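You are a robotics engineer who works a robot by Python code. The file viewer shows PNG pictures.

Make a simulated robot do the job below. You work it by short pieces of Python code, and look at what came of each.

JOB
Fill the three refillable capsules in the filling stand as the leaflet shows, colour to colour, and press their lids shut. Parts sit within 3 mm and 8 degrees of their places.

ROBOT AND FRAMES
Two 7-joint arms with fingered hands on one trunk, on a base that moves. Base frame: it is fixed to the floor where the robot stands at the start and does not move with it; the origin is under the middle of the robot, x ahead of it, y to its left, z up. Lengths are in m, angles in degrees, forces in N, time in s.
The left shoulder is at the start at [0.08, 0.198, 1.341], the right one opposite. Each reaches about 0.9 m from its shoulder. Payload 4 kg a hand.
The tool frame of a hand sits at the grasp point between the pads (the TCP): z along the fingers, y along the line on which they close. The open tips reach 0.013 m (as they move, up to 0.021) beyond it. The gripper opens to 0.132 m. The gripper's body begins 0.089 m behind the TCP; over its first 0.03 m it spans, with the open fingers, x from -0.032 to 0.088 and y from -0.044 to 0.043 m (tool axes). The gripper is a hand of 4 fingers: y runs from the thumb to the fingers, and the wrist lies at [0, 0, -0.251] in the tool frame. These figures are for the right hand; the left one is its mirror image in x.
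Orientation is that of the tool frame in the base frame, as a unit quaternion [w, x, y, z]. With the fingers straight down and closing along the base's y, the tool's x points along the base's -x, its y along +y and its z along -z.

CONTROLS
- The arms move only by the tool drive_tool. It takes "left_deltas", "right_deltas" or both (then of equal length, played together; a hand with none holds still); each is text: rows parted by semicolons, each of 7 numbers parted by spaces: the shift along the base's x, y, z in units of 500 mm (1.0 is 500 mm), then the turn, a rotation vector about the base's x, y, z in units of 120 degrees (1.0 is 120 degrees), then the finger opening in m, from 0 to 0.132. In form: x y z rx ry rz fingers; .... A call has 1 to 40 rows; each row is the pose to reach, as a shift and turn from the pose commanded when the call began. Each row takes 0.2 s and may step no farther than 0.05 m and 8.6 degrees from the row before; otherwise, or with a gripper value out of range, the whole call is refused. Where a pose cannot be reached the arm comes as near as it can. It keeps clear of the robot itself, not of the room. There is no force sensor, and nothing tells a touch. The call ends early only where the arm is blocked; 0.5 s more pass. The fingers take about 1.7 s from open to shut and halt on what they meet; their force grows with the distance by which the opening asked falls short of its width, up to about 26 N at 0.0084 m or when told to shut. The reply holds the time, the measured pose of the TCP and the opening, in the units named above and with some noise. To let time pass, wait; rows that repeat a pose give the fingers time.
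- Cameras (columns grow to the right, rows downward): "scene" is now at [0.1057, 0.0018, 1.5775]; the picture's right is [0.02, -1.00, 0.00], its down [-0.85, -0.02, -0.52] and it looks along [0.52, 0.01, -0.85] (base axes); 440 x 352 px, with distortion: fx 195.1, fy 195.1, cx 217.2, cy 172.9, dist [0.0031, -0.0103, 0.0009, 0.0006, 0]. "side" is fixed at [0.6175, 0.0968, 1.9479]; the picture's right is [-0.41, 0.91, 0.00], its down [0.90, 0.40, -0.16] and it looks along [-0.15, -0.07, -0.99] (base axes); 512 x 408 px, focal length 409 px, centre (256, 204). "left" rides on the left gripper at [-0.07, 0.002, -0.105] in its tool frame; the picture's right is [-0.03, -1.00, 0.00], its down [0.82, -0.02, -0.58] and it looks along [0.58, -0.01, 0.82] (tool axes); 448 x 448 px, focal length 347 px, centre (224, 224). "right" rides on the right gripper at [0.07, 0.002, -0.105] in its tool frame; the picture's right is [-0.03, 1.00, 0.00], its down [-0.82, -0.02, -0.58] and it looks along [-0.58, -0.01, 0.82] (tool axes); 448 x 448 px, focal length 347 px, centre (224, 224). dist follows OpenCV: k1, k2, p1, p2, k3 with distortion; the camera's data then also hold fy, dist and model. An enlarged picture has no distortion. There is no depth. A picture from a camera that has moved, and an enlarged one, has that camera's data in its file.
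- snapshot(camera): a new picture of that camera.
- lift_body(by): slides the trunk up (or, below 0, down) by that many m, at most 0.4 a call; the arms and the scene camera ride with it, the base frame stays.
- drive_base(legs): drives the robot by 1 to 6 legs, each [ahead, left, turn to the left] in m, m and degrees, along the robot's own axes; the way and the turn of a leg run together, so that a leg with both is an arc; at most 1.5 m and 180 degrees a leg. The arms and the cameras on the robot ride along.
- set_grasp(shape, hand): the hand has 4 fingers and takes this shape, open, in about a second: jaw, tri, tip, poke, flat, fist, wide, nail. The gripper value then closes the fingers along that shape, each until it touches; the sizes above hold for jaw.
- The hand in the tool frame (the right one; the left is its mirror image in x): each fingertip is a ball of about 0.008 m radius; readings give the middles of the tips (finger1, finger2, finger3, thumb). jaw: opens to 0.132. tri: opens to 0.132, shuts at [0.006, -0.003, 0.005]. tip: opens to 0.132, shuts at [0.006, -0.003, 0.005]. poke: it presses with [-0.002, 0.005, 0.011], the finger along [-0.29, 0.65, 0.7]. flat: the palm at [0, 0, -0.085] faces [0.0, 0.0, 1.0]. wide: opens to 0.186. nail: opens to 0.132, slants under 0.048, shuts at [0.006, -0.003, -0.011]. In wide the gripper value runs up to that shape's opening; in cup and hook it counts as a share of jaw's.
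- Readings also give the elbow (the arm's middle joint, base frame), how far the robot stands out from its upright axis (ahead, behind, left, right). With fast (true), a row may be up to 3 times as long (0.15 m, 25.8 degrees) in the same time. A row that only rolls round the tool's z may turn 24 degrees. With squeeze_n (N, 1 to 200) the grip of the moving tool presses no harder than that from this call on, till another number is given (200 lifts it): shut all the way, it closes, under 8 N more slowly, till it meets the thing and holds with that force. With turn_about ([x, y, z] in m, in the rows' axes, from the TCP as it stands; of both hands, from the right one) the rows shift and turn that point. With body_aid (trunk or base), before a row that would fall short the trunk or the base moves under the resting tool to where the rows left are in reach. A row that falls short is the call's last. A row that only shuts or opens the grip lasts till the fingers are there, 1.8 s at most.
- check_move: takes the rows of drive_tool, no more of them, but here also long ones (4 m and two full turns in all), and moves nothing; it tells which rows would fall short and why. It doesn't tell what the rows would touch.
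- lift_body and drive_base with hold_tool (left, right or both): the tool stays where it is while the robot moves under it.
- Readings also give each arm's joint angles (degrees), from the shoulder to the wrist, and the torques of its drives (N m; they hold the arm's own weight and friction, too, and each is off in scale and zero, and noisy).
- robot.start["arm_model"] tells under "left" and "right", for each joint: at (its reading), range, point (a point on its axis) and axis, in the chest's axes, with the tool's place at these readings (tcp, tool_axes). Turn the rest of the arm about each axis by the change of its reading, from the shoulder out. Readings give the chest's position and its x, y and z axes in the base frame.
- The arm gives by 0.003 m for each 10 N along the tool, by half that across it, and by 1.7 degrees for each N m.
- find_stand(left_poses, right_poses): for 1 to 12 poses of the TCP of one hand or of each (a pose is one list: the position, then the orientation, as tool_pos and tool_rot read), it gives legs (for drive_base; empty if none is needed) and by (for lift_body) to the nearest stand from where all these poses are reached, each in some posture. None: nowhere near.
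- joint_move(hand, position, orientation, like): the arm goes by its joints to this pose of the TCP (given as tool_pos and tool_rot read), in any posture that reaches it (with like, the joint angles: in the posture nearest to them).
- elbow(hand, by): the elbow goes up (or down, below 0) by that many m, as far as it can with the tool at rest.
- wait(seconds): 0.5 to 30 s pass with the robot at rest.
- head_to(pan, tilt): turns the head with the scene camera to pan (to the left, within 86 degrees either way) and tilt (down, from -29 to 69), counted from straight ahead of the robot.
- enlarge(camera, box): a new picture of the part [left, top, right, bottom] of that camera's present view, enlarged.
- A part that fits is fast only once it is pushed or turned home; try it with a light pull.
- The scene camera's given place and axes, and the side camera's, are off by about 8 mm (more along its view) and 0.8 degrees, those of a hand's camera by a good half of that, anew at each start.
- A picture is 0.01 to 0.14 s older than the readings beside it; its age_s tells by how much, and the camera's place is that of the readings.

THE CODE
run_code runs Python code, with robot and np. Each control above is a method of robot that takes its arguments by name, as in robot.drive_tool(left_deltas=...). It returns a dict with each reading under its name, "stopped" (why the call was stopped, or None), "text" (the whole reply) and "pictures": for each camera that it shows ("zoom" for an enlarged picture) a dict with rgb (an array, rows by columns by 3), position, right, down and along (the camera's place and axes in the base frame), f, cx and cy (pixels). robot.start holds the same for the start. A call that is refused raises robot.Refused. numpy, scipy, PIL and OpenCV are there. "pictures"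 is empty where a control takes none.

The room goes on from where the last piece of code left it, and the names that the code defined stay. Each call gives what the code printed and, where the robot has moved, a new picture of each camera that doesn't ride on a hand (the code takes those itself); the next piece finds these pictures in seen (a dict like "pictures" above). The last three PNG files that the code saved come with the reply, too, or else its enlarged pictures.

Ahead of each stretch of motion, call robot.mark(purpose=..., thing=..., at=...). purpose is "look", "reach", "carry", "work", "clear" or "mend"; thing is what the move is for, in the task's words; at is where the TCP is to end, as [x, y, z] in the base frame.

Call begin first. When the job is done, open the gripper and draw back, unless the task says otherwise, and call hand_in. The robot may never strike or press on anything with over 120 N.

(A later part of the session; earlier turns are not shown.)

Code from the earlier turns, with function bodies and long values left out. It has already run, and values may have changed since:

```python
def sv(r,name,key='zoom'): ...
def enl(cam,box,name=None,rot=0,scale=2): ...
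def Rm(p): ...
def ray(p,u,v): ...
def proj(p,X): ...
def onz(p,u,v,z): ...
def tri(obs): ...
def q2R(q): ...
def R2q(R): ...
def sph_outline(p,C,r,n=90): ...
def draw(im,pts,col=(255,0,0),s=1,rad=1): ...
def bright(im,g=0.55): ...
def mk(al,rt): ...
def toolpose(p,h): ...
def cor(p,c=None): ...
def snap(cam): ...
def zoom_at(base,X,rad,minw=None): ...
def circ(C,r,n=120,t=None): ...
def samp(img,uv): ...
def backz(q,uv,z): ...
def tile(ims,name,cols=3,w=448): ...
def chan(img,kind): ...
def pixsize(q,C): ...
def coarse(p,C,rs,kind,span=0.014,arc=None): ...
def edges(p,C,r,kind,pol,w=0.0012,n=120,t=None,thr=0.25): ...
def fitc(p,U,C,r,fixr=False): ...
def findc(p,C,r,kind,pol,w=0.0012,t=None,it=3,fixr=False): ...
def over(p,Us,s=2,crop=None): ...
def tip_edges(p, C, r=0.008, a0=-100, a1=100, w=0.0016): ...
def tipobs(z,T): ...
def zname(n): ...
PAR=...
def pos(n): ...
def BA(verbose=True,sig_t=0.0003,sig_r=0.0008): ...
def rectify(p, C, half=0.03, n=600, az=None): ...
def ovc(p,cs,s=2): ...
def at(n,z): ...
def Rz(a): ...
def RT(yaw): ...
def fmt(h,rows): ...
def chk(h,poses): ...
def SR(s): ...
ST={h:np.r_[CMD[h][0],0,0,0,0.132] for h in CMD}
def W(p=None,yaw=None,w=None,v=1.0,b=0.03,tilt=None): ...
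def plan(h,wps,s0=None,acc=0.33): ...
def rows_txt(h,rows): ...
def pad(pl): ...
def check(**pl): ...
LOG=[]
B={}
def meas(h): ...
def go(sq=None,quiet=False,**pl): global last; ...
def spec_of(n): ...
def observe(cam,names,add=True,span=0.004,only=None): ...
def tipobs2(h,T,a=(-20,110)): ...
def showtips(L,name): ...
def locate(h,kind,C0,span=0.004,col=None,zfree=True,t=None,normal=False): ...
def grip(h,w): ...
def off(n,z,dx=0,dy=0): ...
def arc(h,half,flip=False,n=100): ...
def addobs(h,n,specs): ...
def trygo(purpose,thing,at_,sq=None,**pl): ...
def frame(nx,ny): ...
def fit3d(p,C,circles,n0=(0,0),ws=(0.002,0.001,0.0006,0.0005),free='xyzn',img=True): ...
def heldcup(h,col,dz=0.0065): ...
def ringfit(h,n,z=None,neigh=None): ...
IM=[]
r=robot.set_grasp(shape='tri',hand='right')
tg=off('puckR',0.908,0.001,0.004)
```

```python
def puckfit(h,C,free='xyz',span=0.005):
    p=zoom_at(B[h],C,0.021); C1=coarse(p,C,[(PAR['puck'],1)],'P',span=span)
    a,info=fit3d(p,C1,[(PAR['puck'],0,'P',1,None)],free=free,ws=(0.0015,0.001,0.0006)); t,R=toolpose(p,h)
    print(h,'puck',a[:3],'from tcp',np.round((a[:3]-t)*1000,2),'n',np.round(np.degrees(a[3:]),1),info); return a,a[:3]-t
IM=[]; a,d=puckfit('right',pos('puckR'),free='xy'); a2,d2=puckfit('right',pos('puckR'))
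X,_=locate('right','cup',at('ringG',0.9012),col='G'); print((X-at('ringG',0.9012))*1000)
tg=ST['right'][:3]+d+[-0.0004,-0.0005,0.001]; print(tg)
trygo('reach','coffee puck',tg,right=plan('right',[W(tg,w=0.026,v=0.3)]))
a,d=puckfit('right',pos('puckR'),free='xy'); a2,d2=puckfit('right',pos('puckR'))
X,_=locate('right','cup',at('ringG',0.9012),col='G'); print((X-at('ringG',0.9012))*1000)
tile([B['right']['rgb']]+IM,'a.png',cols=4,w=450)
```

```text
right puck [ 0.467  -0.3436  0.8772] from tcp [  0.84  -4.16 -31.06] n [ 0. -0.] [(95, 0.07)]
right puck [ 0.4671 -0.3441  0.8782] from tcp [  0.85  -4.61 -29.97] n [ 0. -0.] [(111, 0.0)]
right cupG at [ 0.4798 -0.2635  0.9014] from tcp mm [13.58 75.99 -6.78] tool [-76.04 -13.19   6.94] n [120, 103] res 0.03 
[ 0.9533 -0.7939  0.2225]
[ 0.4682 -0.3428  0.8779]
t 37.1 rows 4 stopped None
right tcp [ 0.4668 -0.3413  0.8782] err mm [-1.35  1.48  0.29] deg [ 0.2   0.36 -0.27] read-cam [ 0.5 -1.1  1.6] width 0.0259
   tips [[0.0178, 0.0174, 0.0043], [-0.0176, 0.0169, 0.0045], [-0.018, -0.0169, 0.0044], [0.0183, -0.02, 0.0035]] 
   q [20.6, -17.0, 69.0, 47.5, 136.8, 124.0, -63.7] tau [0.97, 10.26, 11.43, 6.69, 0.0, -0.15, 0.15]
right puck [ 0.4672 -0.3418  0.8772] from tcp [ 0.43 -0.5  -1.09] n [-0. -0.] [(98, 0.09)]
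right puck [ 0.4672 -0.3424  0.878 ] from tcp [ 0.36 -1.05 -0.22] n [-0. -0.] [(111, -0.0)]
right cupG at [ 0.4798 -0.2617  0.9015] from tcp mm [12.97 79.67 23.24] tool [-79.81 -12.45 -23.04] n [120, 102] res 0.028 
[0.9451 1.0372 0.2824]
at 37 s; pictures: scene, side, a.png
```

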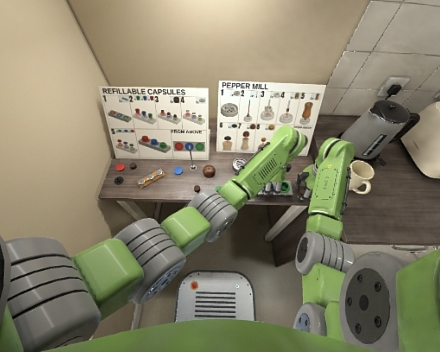

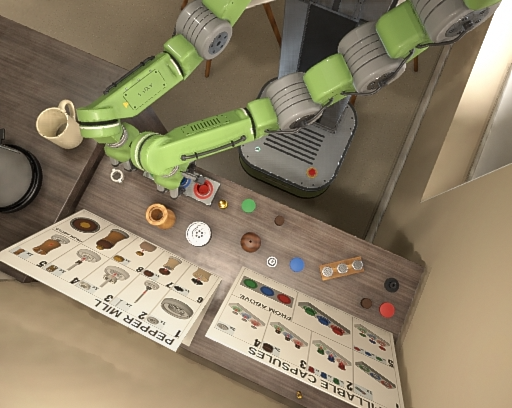

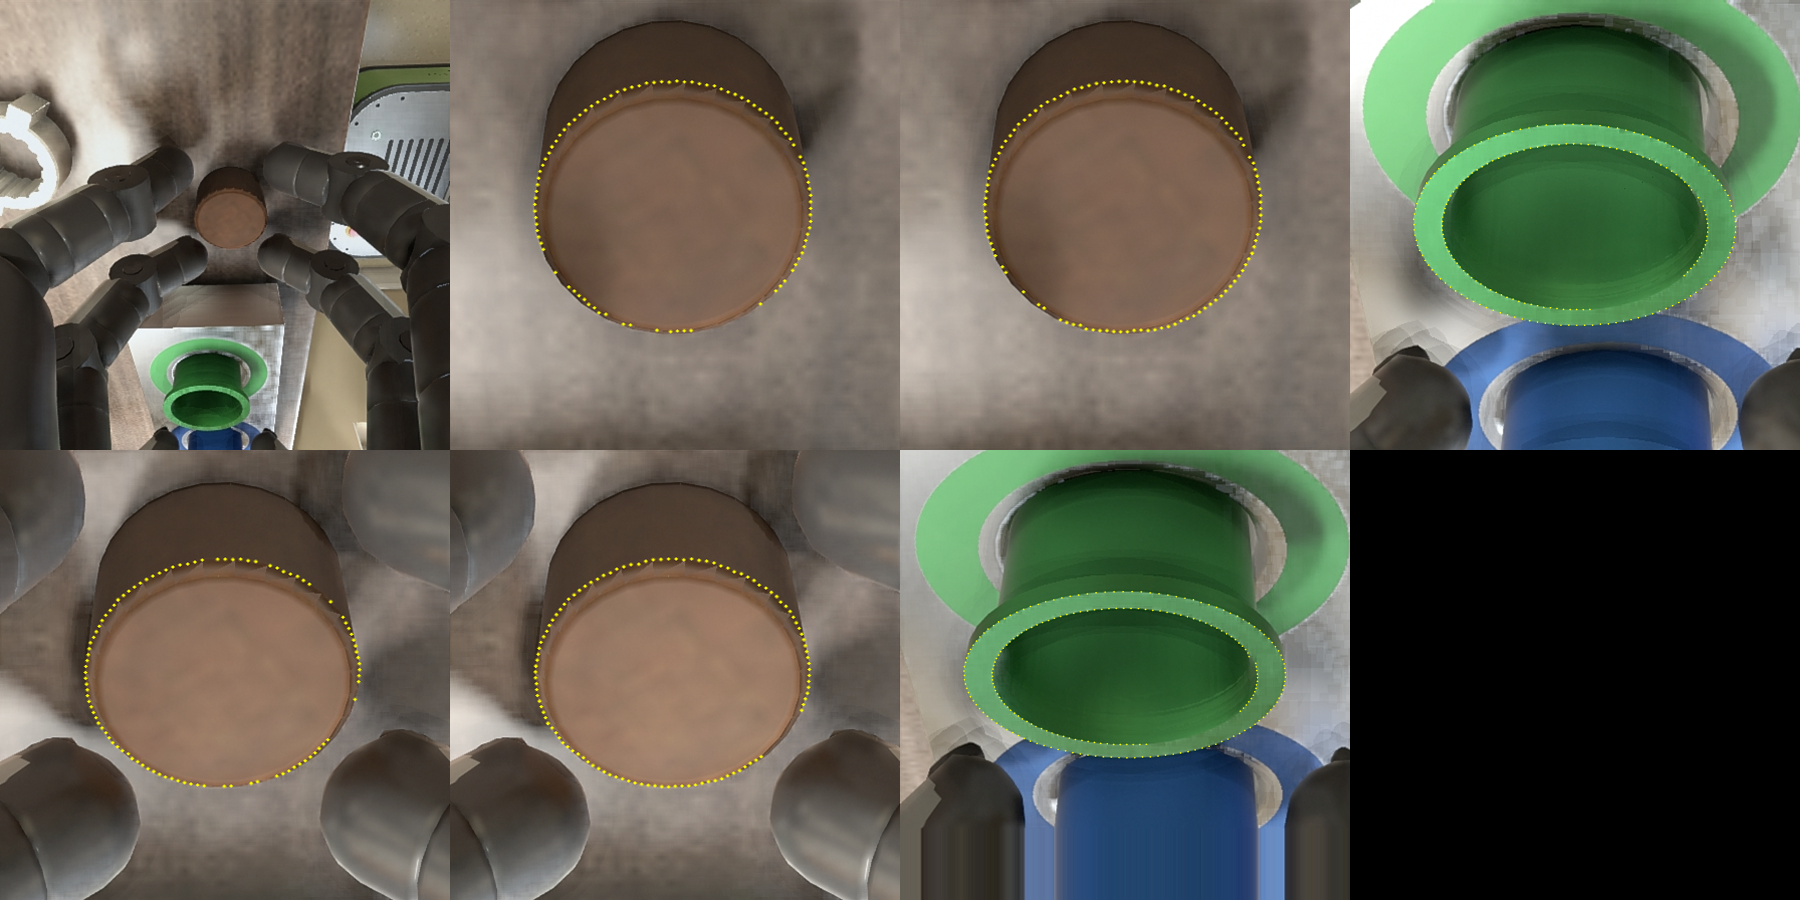

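```python
PAR['puck']=0.0128
go(sq=5,right=grip('right',0))
IM=[]; a,d=puckfit('right',pos('puckR'),free='xyzn')
tile([B['right']['rgb']]+IM,'a.png',cols=2,w=700)
```

```text
t 38.6 rows 1 stopped None
right tcp [ 0.4667 -0.3413  0.8782] err mm [-1.51  1.51  0.21] deg [ 0.22  0.35 -0.29] read-cam [ 0.5 -1.   1.5] width 0.0002
   tips [[0.0182, 0.007, 0.0052], [-0.0184, 0.0061, 0.0058], [-0.0184, -0.0062, 0.0054], [0.0183, -0.0042, 0.0055]] 
   q [20.6, -17.0, 69.0, 47.6, 136.8, 124.0, -63.7] tau [0.85, 10.79, 11.6, 6.3, -0.05, -0.05, 0.14]
right puck [ 0.465  -0.3379  0.8721] from tcp [-1.62  3.45 -6.03] n [-6.5  2.2] [(76, 0.02)]
at 39 s; pictures: scene, side, a.png
```

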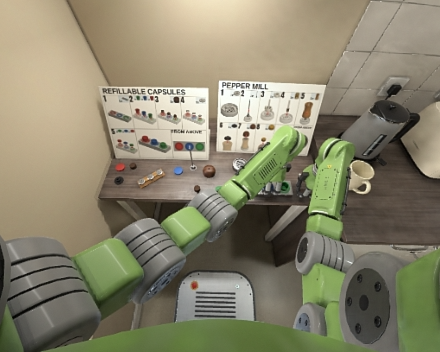

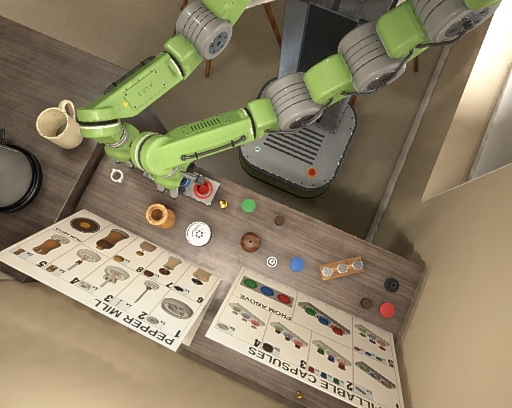

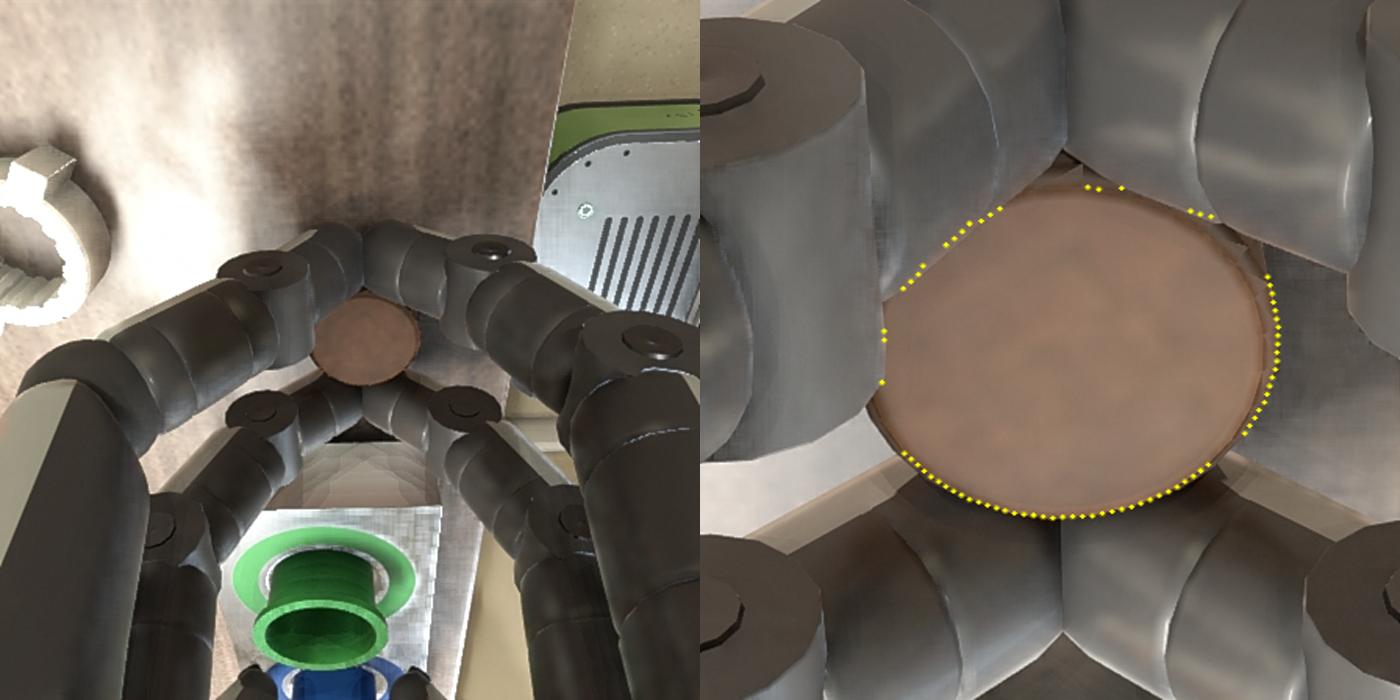

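```python
tg=off('puckL',0.908)
p=plan('left',[W(np.r_[ST['left'][:2],0.95],b=0.025,v=0.6),W([0.475,0.20,0.96],yaw=150,tilt=(0,0),b=0.1),W(np.r_[tg[:2],0.945],yaw=178,w=0.026,b=0.025),W(tg,yaw=180,v=0.35)])
trygo('reach','coffee puck (far left)',off('puckL',0.878),left=p)
IM=[]; a,d=puckfit('left',pos('puckL'),free='xyz')
tile([B['left']['rgb']]+IM,'a.png',cols=2,w=800)
```

```text
t 43.6 rows 20 stopped None
left tcp [0.5734 0.3764 0.9105] err mm [-1.54  0.35  2.48] deg [ 0.04  0.18 -0.16] read-cam [-0.9  0.7 -0.3] width 0.0254
   tips [[-0.0181, 0.0212, 0.0056], [0.0182, 0.0207, 0.0053], [0.0173, -0.0215, 0.004], [-0.0187, -0.0217, 0.0052]] 
   q [20.0, 27.5, 15.7, 62.6, 130.4, 133.9, 20.2] tau [-0.22, 14.71, 11.79, 6.51, 0.01, 0.11, -0.06]
left puck [0.5754 0.3776 0.8781] from tcp [  2.07   1.13 -32.42] n [-0.  0.] [(106, 0.0)]
at 44 s; pictures: scene, side, a.png
```

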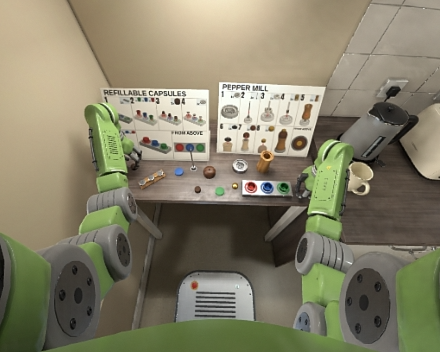

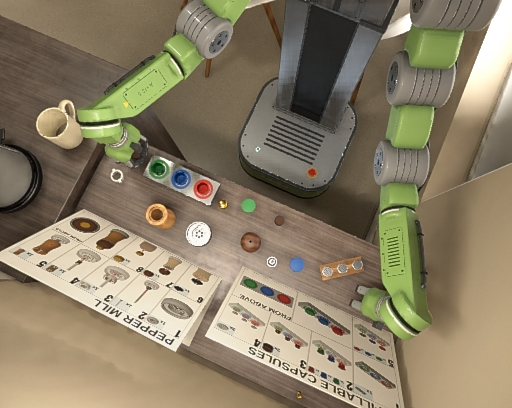

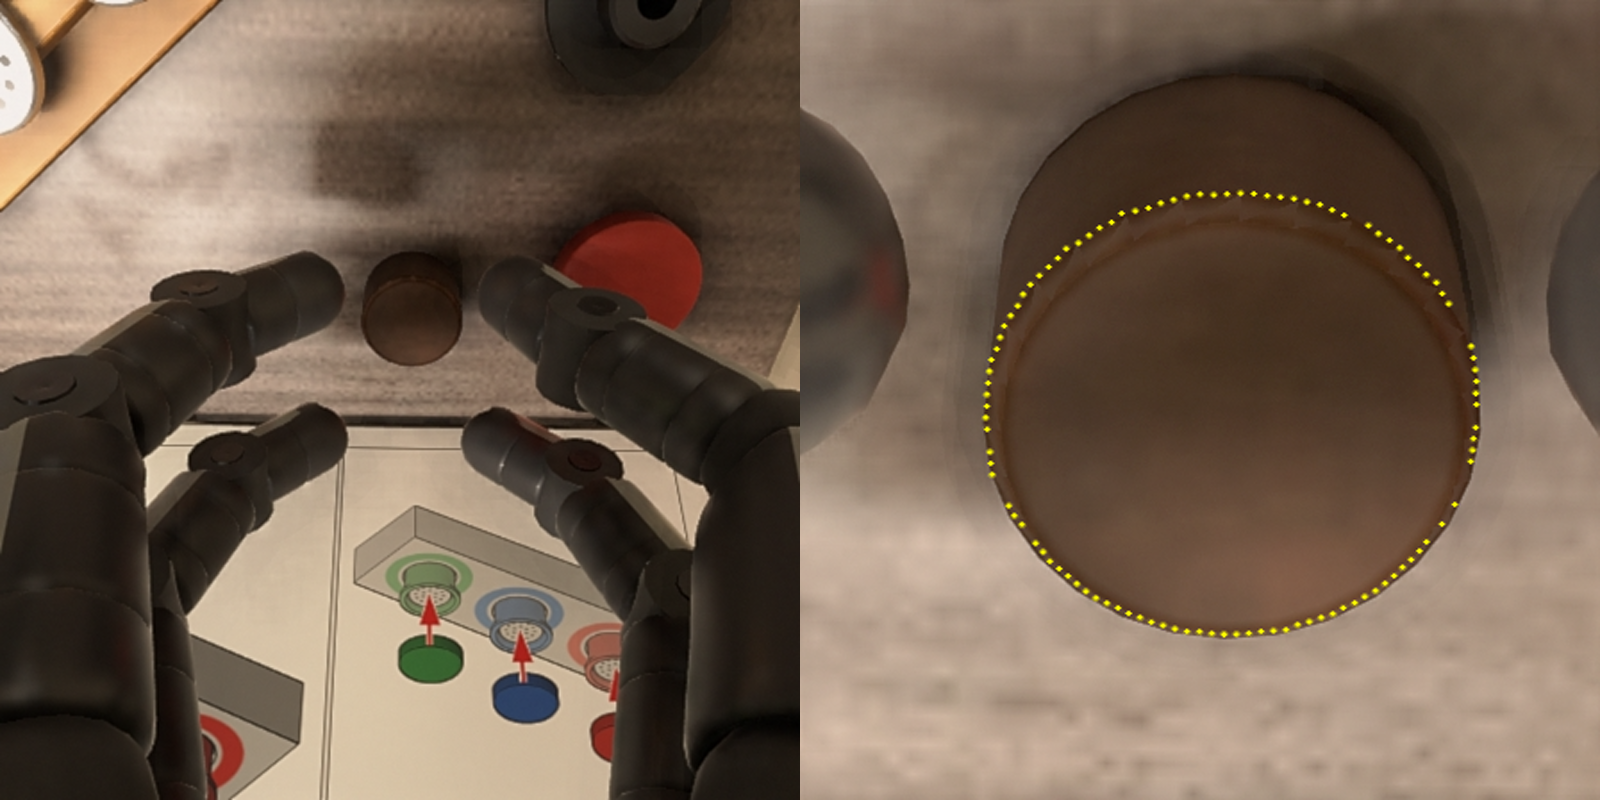

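```python
LC1=dict(B['left']); LC1z=zoom_at(B['left'],[0.60,0.46,0.87],0.05); LC1l=zoom_at(B['left'],[0.64,0.40,0.91],0.035)
SIDE_L=zoom_at(snap('side'),[0.575,0.376,1.0],0.1); SCN_L=zoom_at(snap('scene'),[0.575,0.40,0.96],0.12); LC1_state=LOG[-1]
tg=off('ringG',0.924,0.0005,-0.0003)
p=plan('right',[W(np.r_[ST['right'][:2],0.942],b=0.022,v=0.5),W(np.r_[tg[:2],0.942],b=0.015,v=0.7),W(tg,v=0.2)])
trygo('carry','coffee puck',off('ringG',0.915),right=p)
t,R=toolpose(B['right'],'right'); z=zoom_at(B['right'],t+[0,0,-0.012],0.035)
tile([B['right']['rgb'],z['rgb']],'a.png',cols=2,w=800)
tile([LC1z['rgb'],LC1l['rgb'][::-1,::-1],SIDE_L['rgb'],SCN_L['rgb']],'b.png',cols=2,w=800)
```

```text
t 45.8 rows 9 stopped None
right tcp [ 0.4776 -0.2636  0.9247] err mm [-1.74 -0.65  0.73] deg [-0.13  0.25 -0.16] read-cam [-0.3  0.4  1.9] width 0.0002
   tips [[0.0182, 0.007, 0.0052], [-0.0184, 0.0061, 0.0058], [-0.0184, -0.0062, 0.0054], [0.0183, -0.0042, 0.0055]] 
   q [9.5, -20.5, 74.4, 51.1, 130.9, 133.0, -58.4] tau [1.03, 9.57, 11.88, 6.73, 0.01, -0.05, 0.14]
at 46 s; pictures: scene, side, a.png, b.png
```

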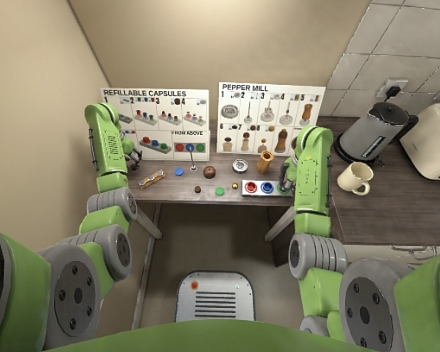

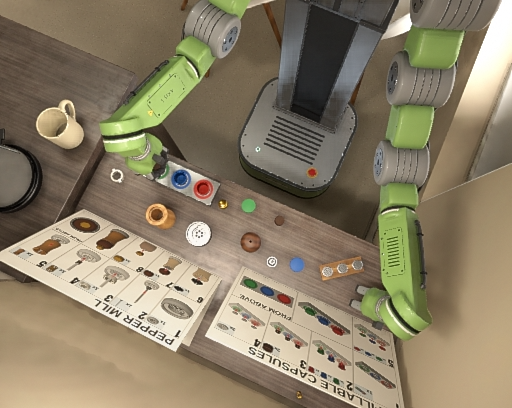

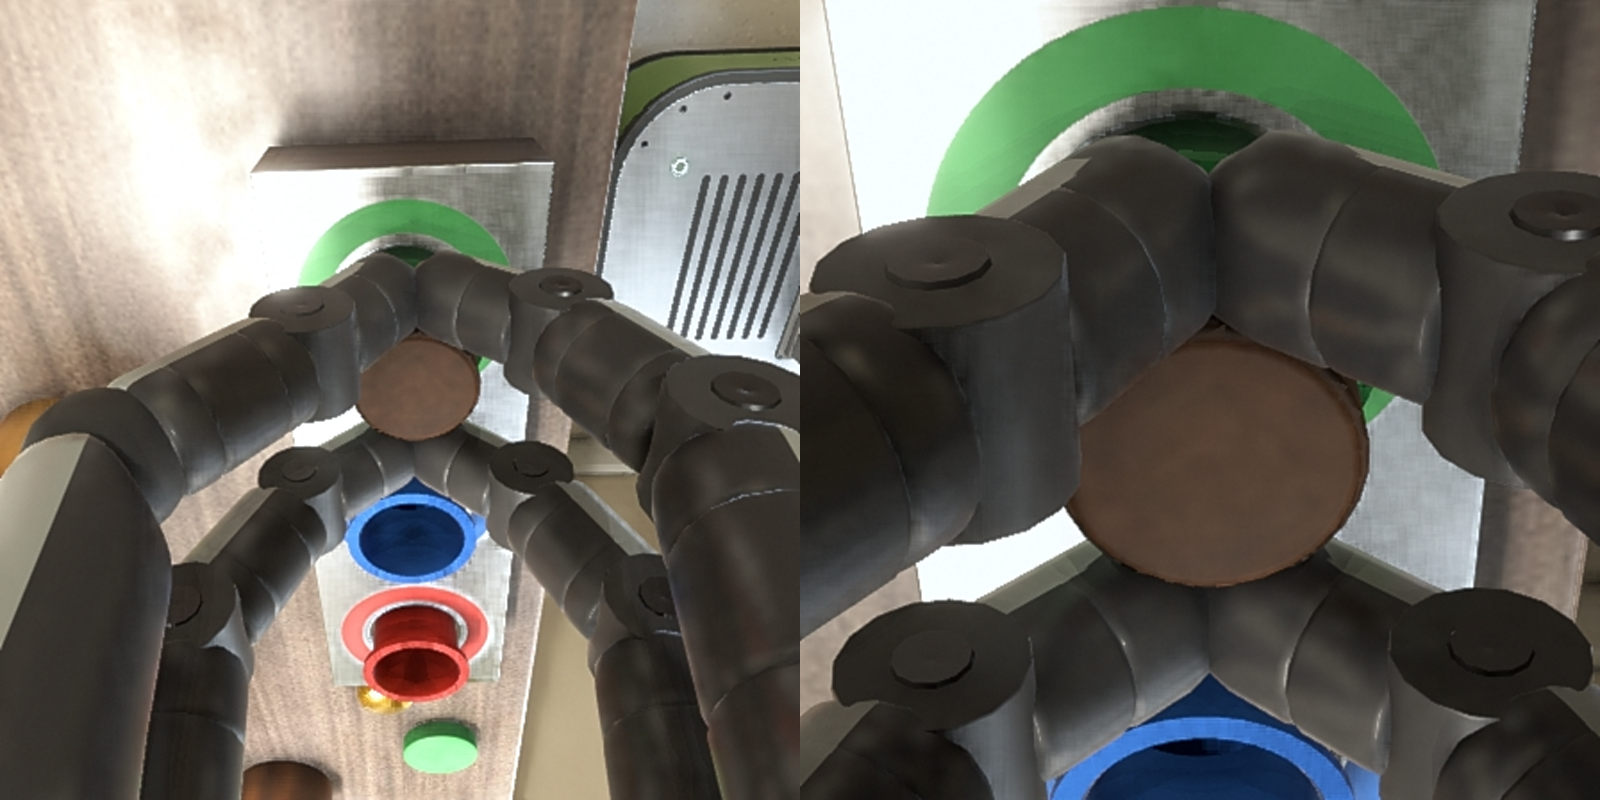

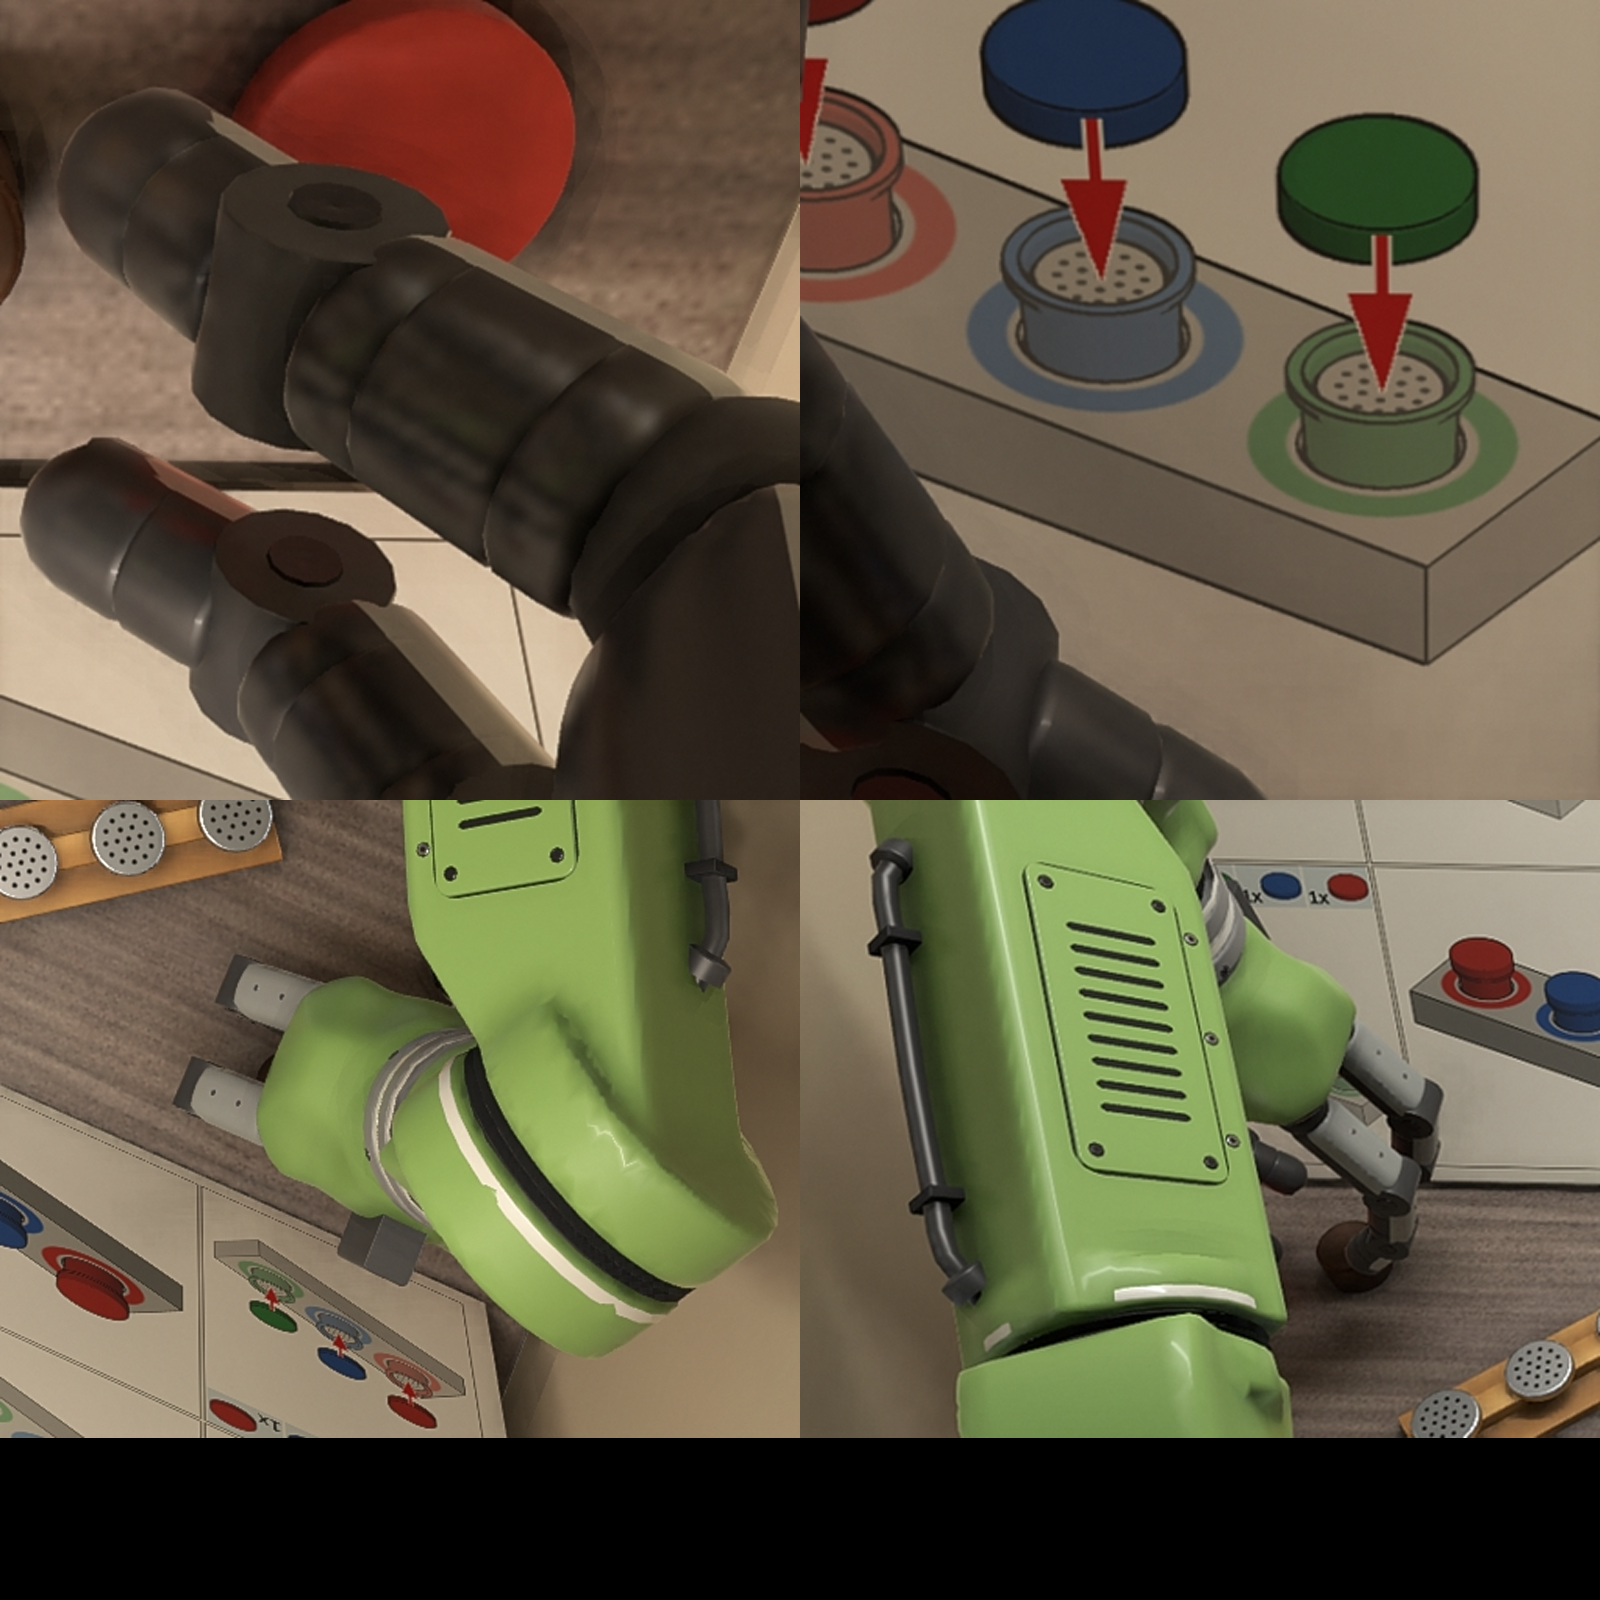

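```python
def heldpuck(h,dz=-0.001,free='xy',half=80):
    t,R=toolpose(B[h],h); C=t+[0,0,dz]; p=zoom_at(B[h],C,0.021)
    a,info=fit3d(p,C,[(PAR['puck'],0,'P',1,arc(h,half,True))],free=free,ws=(0.002,0.001,0.0006))
    print(h,'held puck from tcp',np.round((a[:3]-t)*1000,2),info); return a[:3]
def cupfit(h,col,sh=(0,0,0),t=None):
    C=at('ring'+col,0.9012)+sh; p=zoom_at(B[h],C,0.026)
    a,info=fit3d(p,C,[(PAR['cupO'],0,col,0,t),(PAR['cupI'],0,col.lower(),0,t)],free='xyz',ws=(0.0015,0.001,0.0006,0.0004))
    print(h,'cup',col,a[:3],'vs map',np.round((a[:3]-at('ring'+col,0.9012))*1000,2),info); return a[:3]
IM=[]; Xp=heldpuck('right'); Xp2=heldpuck('right',free='xyz'); Xg=ringfit('right','ringG'); sh=Xg-pos('ringG')
cupfit('right','B',sh); cupfit('right','R',sh)
print('ring-puck',(Xg-Xp)*1000)
tile(IM,'a.png',cols=3,w=500)
```

```text
right held puck from tcp [-0.62 -1.15 -1.  ] [(86, -0.0)]
right held puck from tcp [-0.63 -0.76 -1.46] [(90, -0.0)]
right ringG [ 0.4785 -0.2633  0.8868] vs map [-0.33 -0.63  0.28] [(96, -0.0), (40, -0.0)]
right cup B [ 0.4787 -0.1976  0.9019] vs map [-0.18 -0.67  0.69] [(107, -0.0), (120, 0.0)]
right cup R [ 0.4786 -0.1316  0.9018] vs map [-0.4  -0.43  0.62] [(120, -0.01), (115, 0.0)]
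ring-puck [  1.5248   1.4601 -36.9132]
at 46 s; pictures: a.png
```

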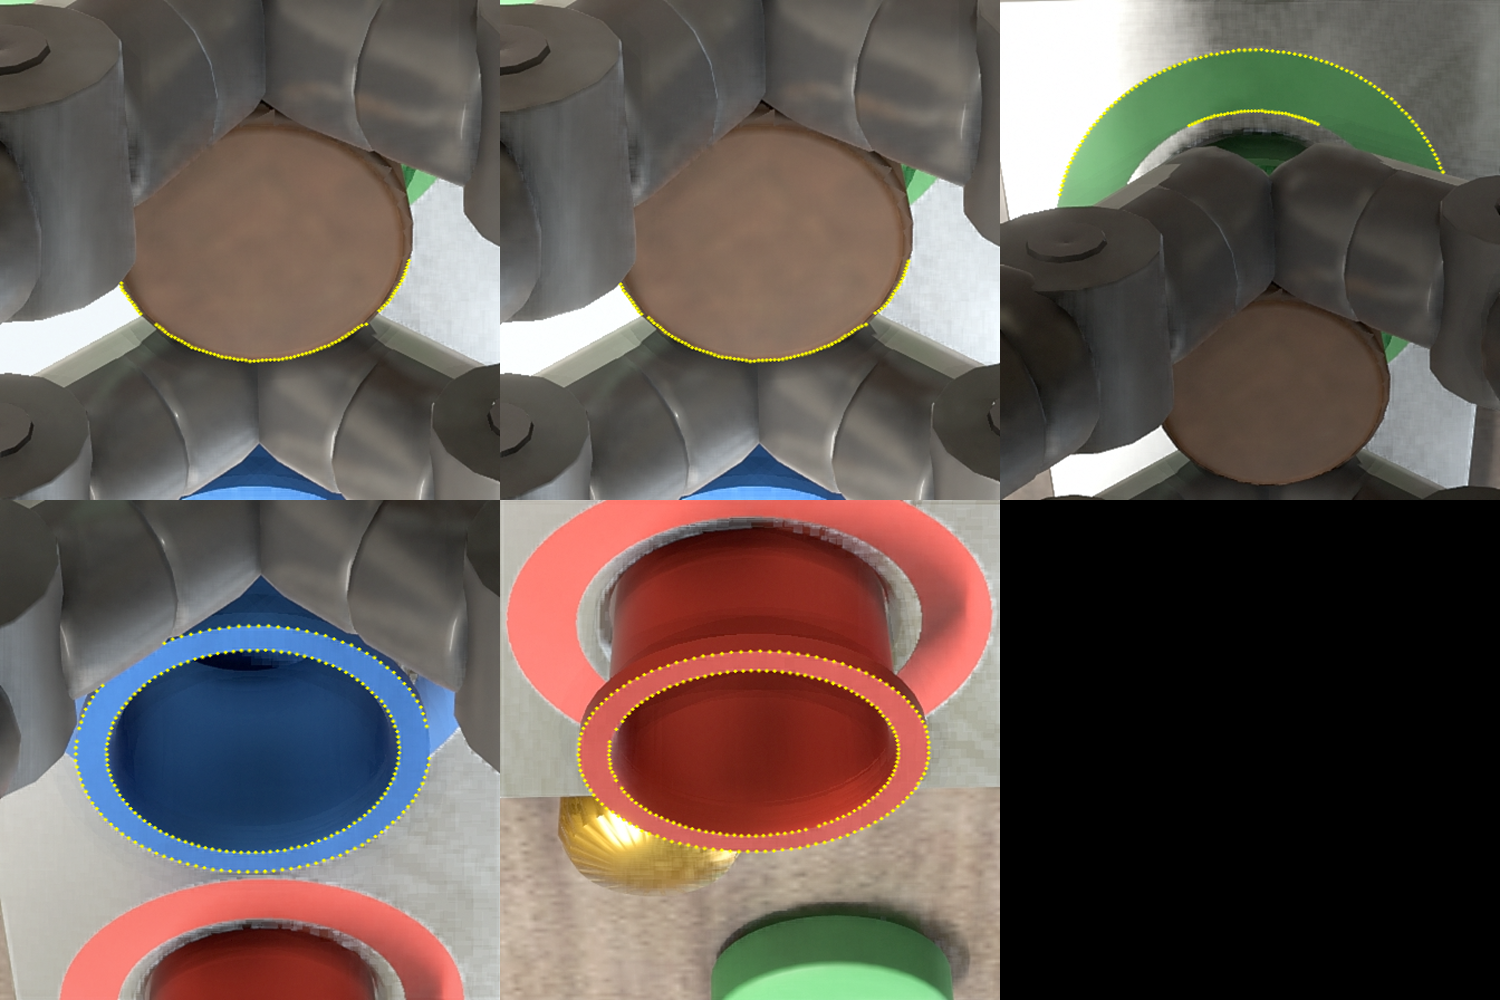

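```python
tg=ST['right'][:3]+[0.0012,0.0008,-0.0082]
trygo('carry','coffee puck',tg,right=plan('right',[W(tg+[0,0,0.005],v=0.1,b=0.002),W(tg,v=0.1)]))
IM=[]; Xp=heldpuck('right'); Xb=cupfit('right','B'); Xg=Xb+pos('ringG')-pos('ringB'); e=(Xg-Xp)*1000; print('cup-puck',e)
ims=[B['right']['rgb']]
if np.hypot(e[0],e[1]-0.5)<1.6:
    robot.mark(purpose='clear',thing='coffee puck',at=tg.tolist())
    go(right=grip('right',0.026)); ims+=[B['right']['rgb'],zoom_at(B['right'],at('ringG',0.9),0.028)['rgb']]
tile(ims+IM,'a.png',cols=3,w=600)
```

```text
t 46.8 rows 3 stopped None
right tcp [ 0.4801 -0.2627  0.9164] err mm [-0.43 -0.48  0.61] deg [-0.15  0.21 -0.19] read-cam [0.8 0.1 2.2] width 0.0002
   tips [[0.0182, 0.007, 0.0052], [-0.0184, 0.0061, 0.0058], [-0.0184, -0.0062, 0.0054], [0.0183, -0.0042, 0.0055]] 
   q [9.3, -19.7, 72.7, 51.2, 131.9, 131.6, -57.2] tau [0.56, 10.55, 11.62, 6.25, -0.06, -0.13, 0.13]
right held puck from tcp [-0.6  -1.15 -1.  ] [(88, -0.01)]
right cup B [ 0.4796 -0.1978  0.901 ] vs map [ 0.69 -0.85 -0.17] [(114, -0.0), (118, 0.0)]
cup-puck [  0.0264   0.2772 -14.3881]
t 47.9 rows 1 stopped None
right tcp [ 0.4801 -0.2627  0.9165] err mm [-0.41 -0.5   0.7 ] deg [-0.16  0.19 -0.18] read-cam [0.9 0.1 2.2] width 0.0249
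   tips [[0.0175, 0.0204, 0.0049], [-0.0176, 0.0206, 0.0052], [-0.0173, -0.0213, 0.0063], [0.0175, -0.0218, 0.0057]] 
   q [9.3, -19.7, 72.7, 51.2, 131.9, 131.6, -57.2] tau [0.91, 10.07, 11.53, 6.38, -0.08, -0.04, 0.12]
at 48 s; pictures: scene, side, a.png
```

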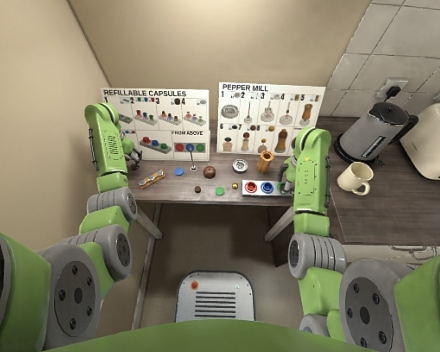

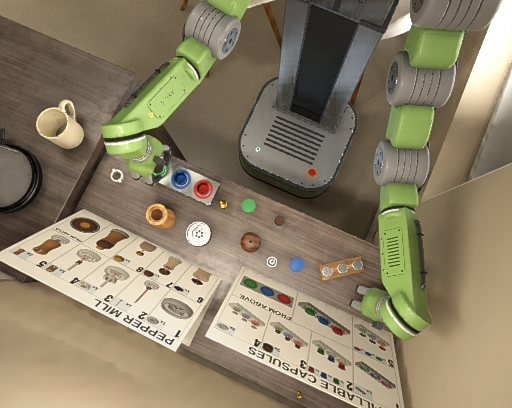

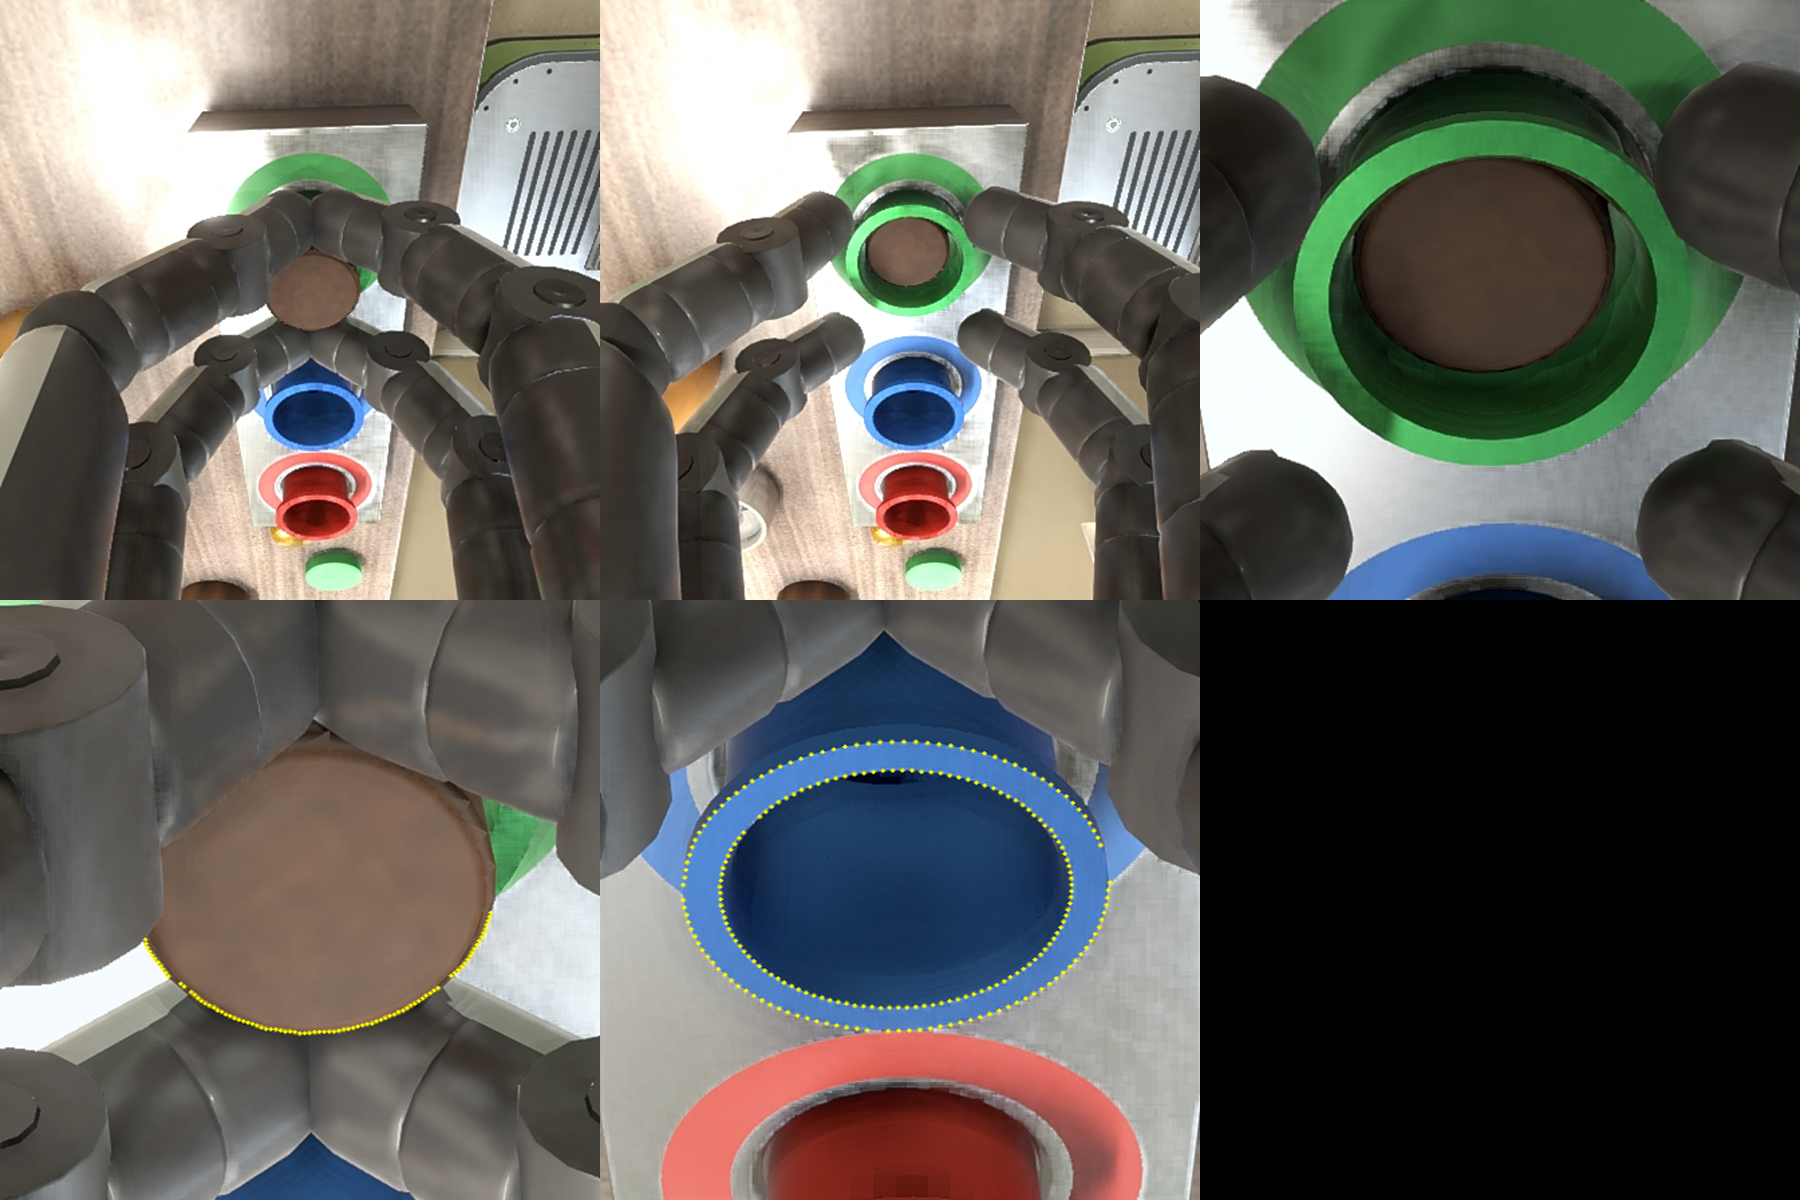

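```python
def inside(h,col,kind,dz):
    X=cupfit(h,col); C=X+[0,0,dz]; p=zoom_at(B[h],C,0.02)
    a,info=fit3d(p,C,[(PAR[kind],0,'P' if kind=='puck' else 'W',1,arc(h,125,True))],free='xyz',ws=(0.003,0.002,0.001,0.0006)); print(kind,'in',col,'from rim',np.round((a[:3]-X)*1000,2),info)
IM=[]; inside('right','G','puck',-0.009)
B['left']=snap('left'); a,d=puckfit('left',pos('puckL'),free='xyz')
tl=ST['left'][:3]+d+[-0.0004,-0.0002,0.0013]; print(tl)
pl_=plan('left',[W(tl,v=0.25)])
tg=off('puckM',0.908,0.0,0.0)
pr_=plan('right',[W(np.r_[ST['right'][:2],0.94],b=0.02,v=0.6),W(np.r_[tg[:2],0.94],b=0.025),W(tg,v=0.35)])
trygo('reach','coffee pucks (middle one with the right hand, far-left one with the left)',off('puckM',0.878),right=pr_,left=pl_)
al,dl=puckfit('left',pos('puckL'),free='xyz'); ar,dr=puckfit('right',pos('puckM'),free='xyz')
tile([B['left']['rgb'],B['right']['rgb']]+IM,'a.png',cols=4,w=450)
```

```text
right cup G [ 0.4796 -0.263   0.901 ] vs map [ 0.72 -0.31 -0.15] [(105, -0.0), (120, 0.04)]
puck in G from rim [ 0.66 -0.26 -8.28] [(80, -0.01)]
left puck [0.5754 0.3776 0.878 ] from tcp [  2.01   1.36 -32.07] n [-0. -0.] [(110, 0.0)]
[0.5765 0.3772 0.8772]
t 51.7 rows 13 stopped None
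right tcp [0.4701 0.0871 0.9083] err mm [-1.07  0.13  0.27] deg [-0.18  0.19 -0.21] read-cam [ 1.5 -1.5  1.4] width 0.025
   tips [[0.0175, 0.0204, 0.0049], [-0.0176, 0.0206, 0.0052], [-0.0173, -0.0213, 0.0063], [0.0175, -0.0218, 0.0057]] 
   q [-36.0, 5.8, 49.3, 48.2, 133.1, 129.9, -10.8] tau [0.93, 14.22, 11.9, 6.37, -0.09, -0.02, 0.12]
left tcp [0.576  0.3775 0.8768] err mm [-0.49  0.24 -0.45] deg [-0.14  0.26 -0.26] read-cam [-1.4  0.9  0.8] width 0.0254
   tips [[-0.0181, 0.0212, 0.0056], [0.0182, 0.0207, 0.0053], [0.0173, -0.0215, 0.004], [-0.0187, -0.0217, 0.0052]] 
   q [20.1, 29.2, 11.1, 60.5, 135.9, 125.5, 25.6] tau [0.21, 15.61, 11.15, 6.17, 0.05, 0.04, 0.0]
left puck [0.5765 0.3767 0.876 ] from tcp [ 0.43 -0.73 -0.73] n [0. 0.] [(98, 0.0)]
right puck [0.4703 0.0875 0.8779] from tcp [  0.23   0.44 -30.38] n [-0. -0.] [(112, 0.0)]
at 52 s; pictures: scene, side, a.png
```

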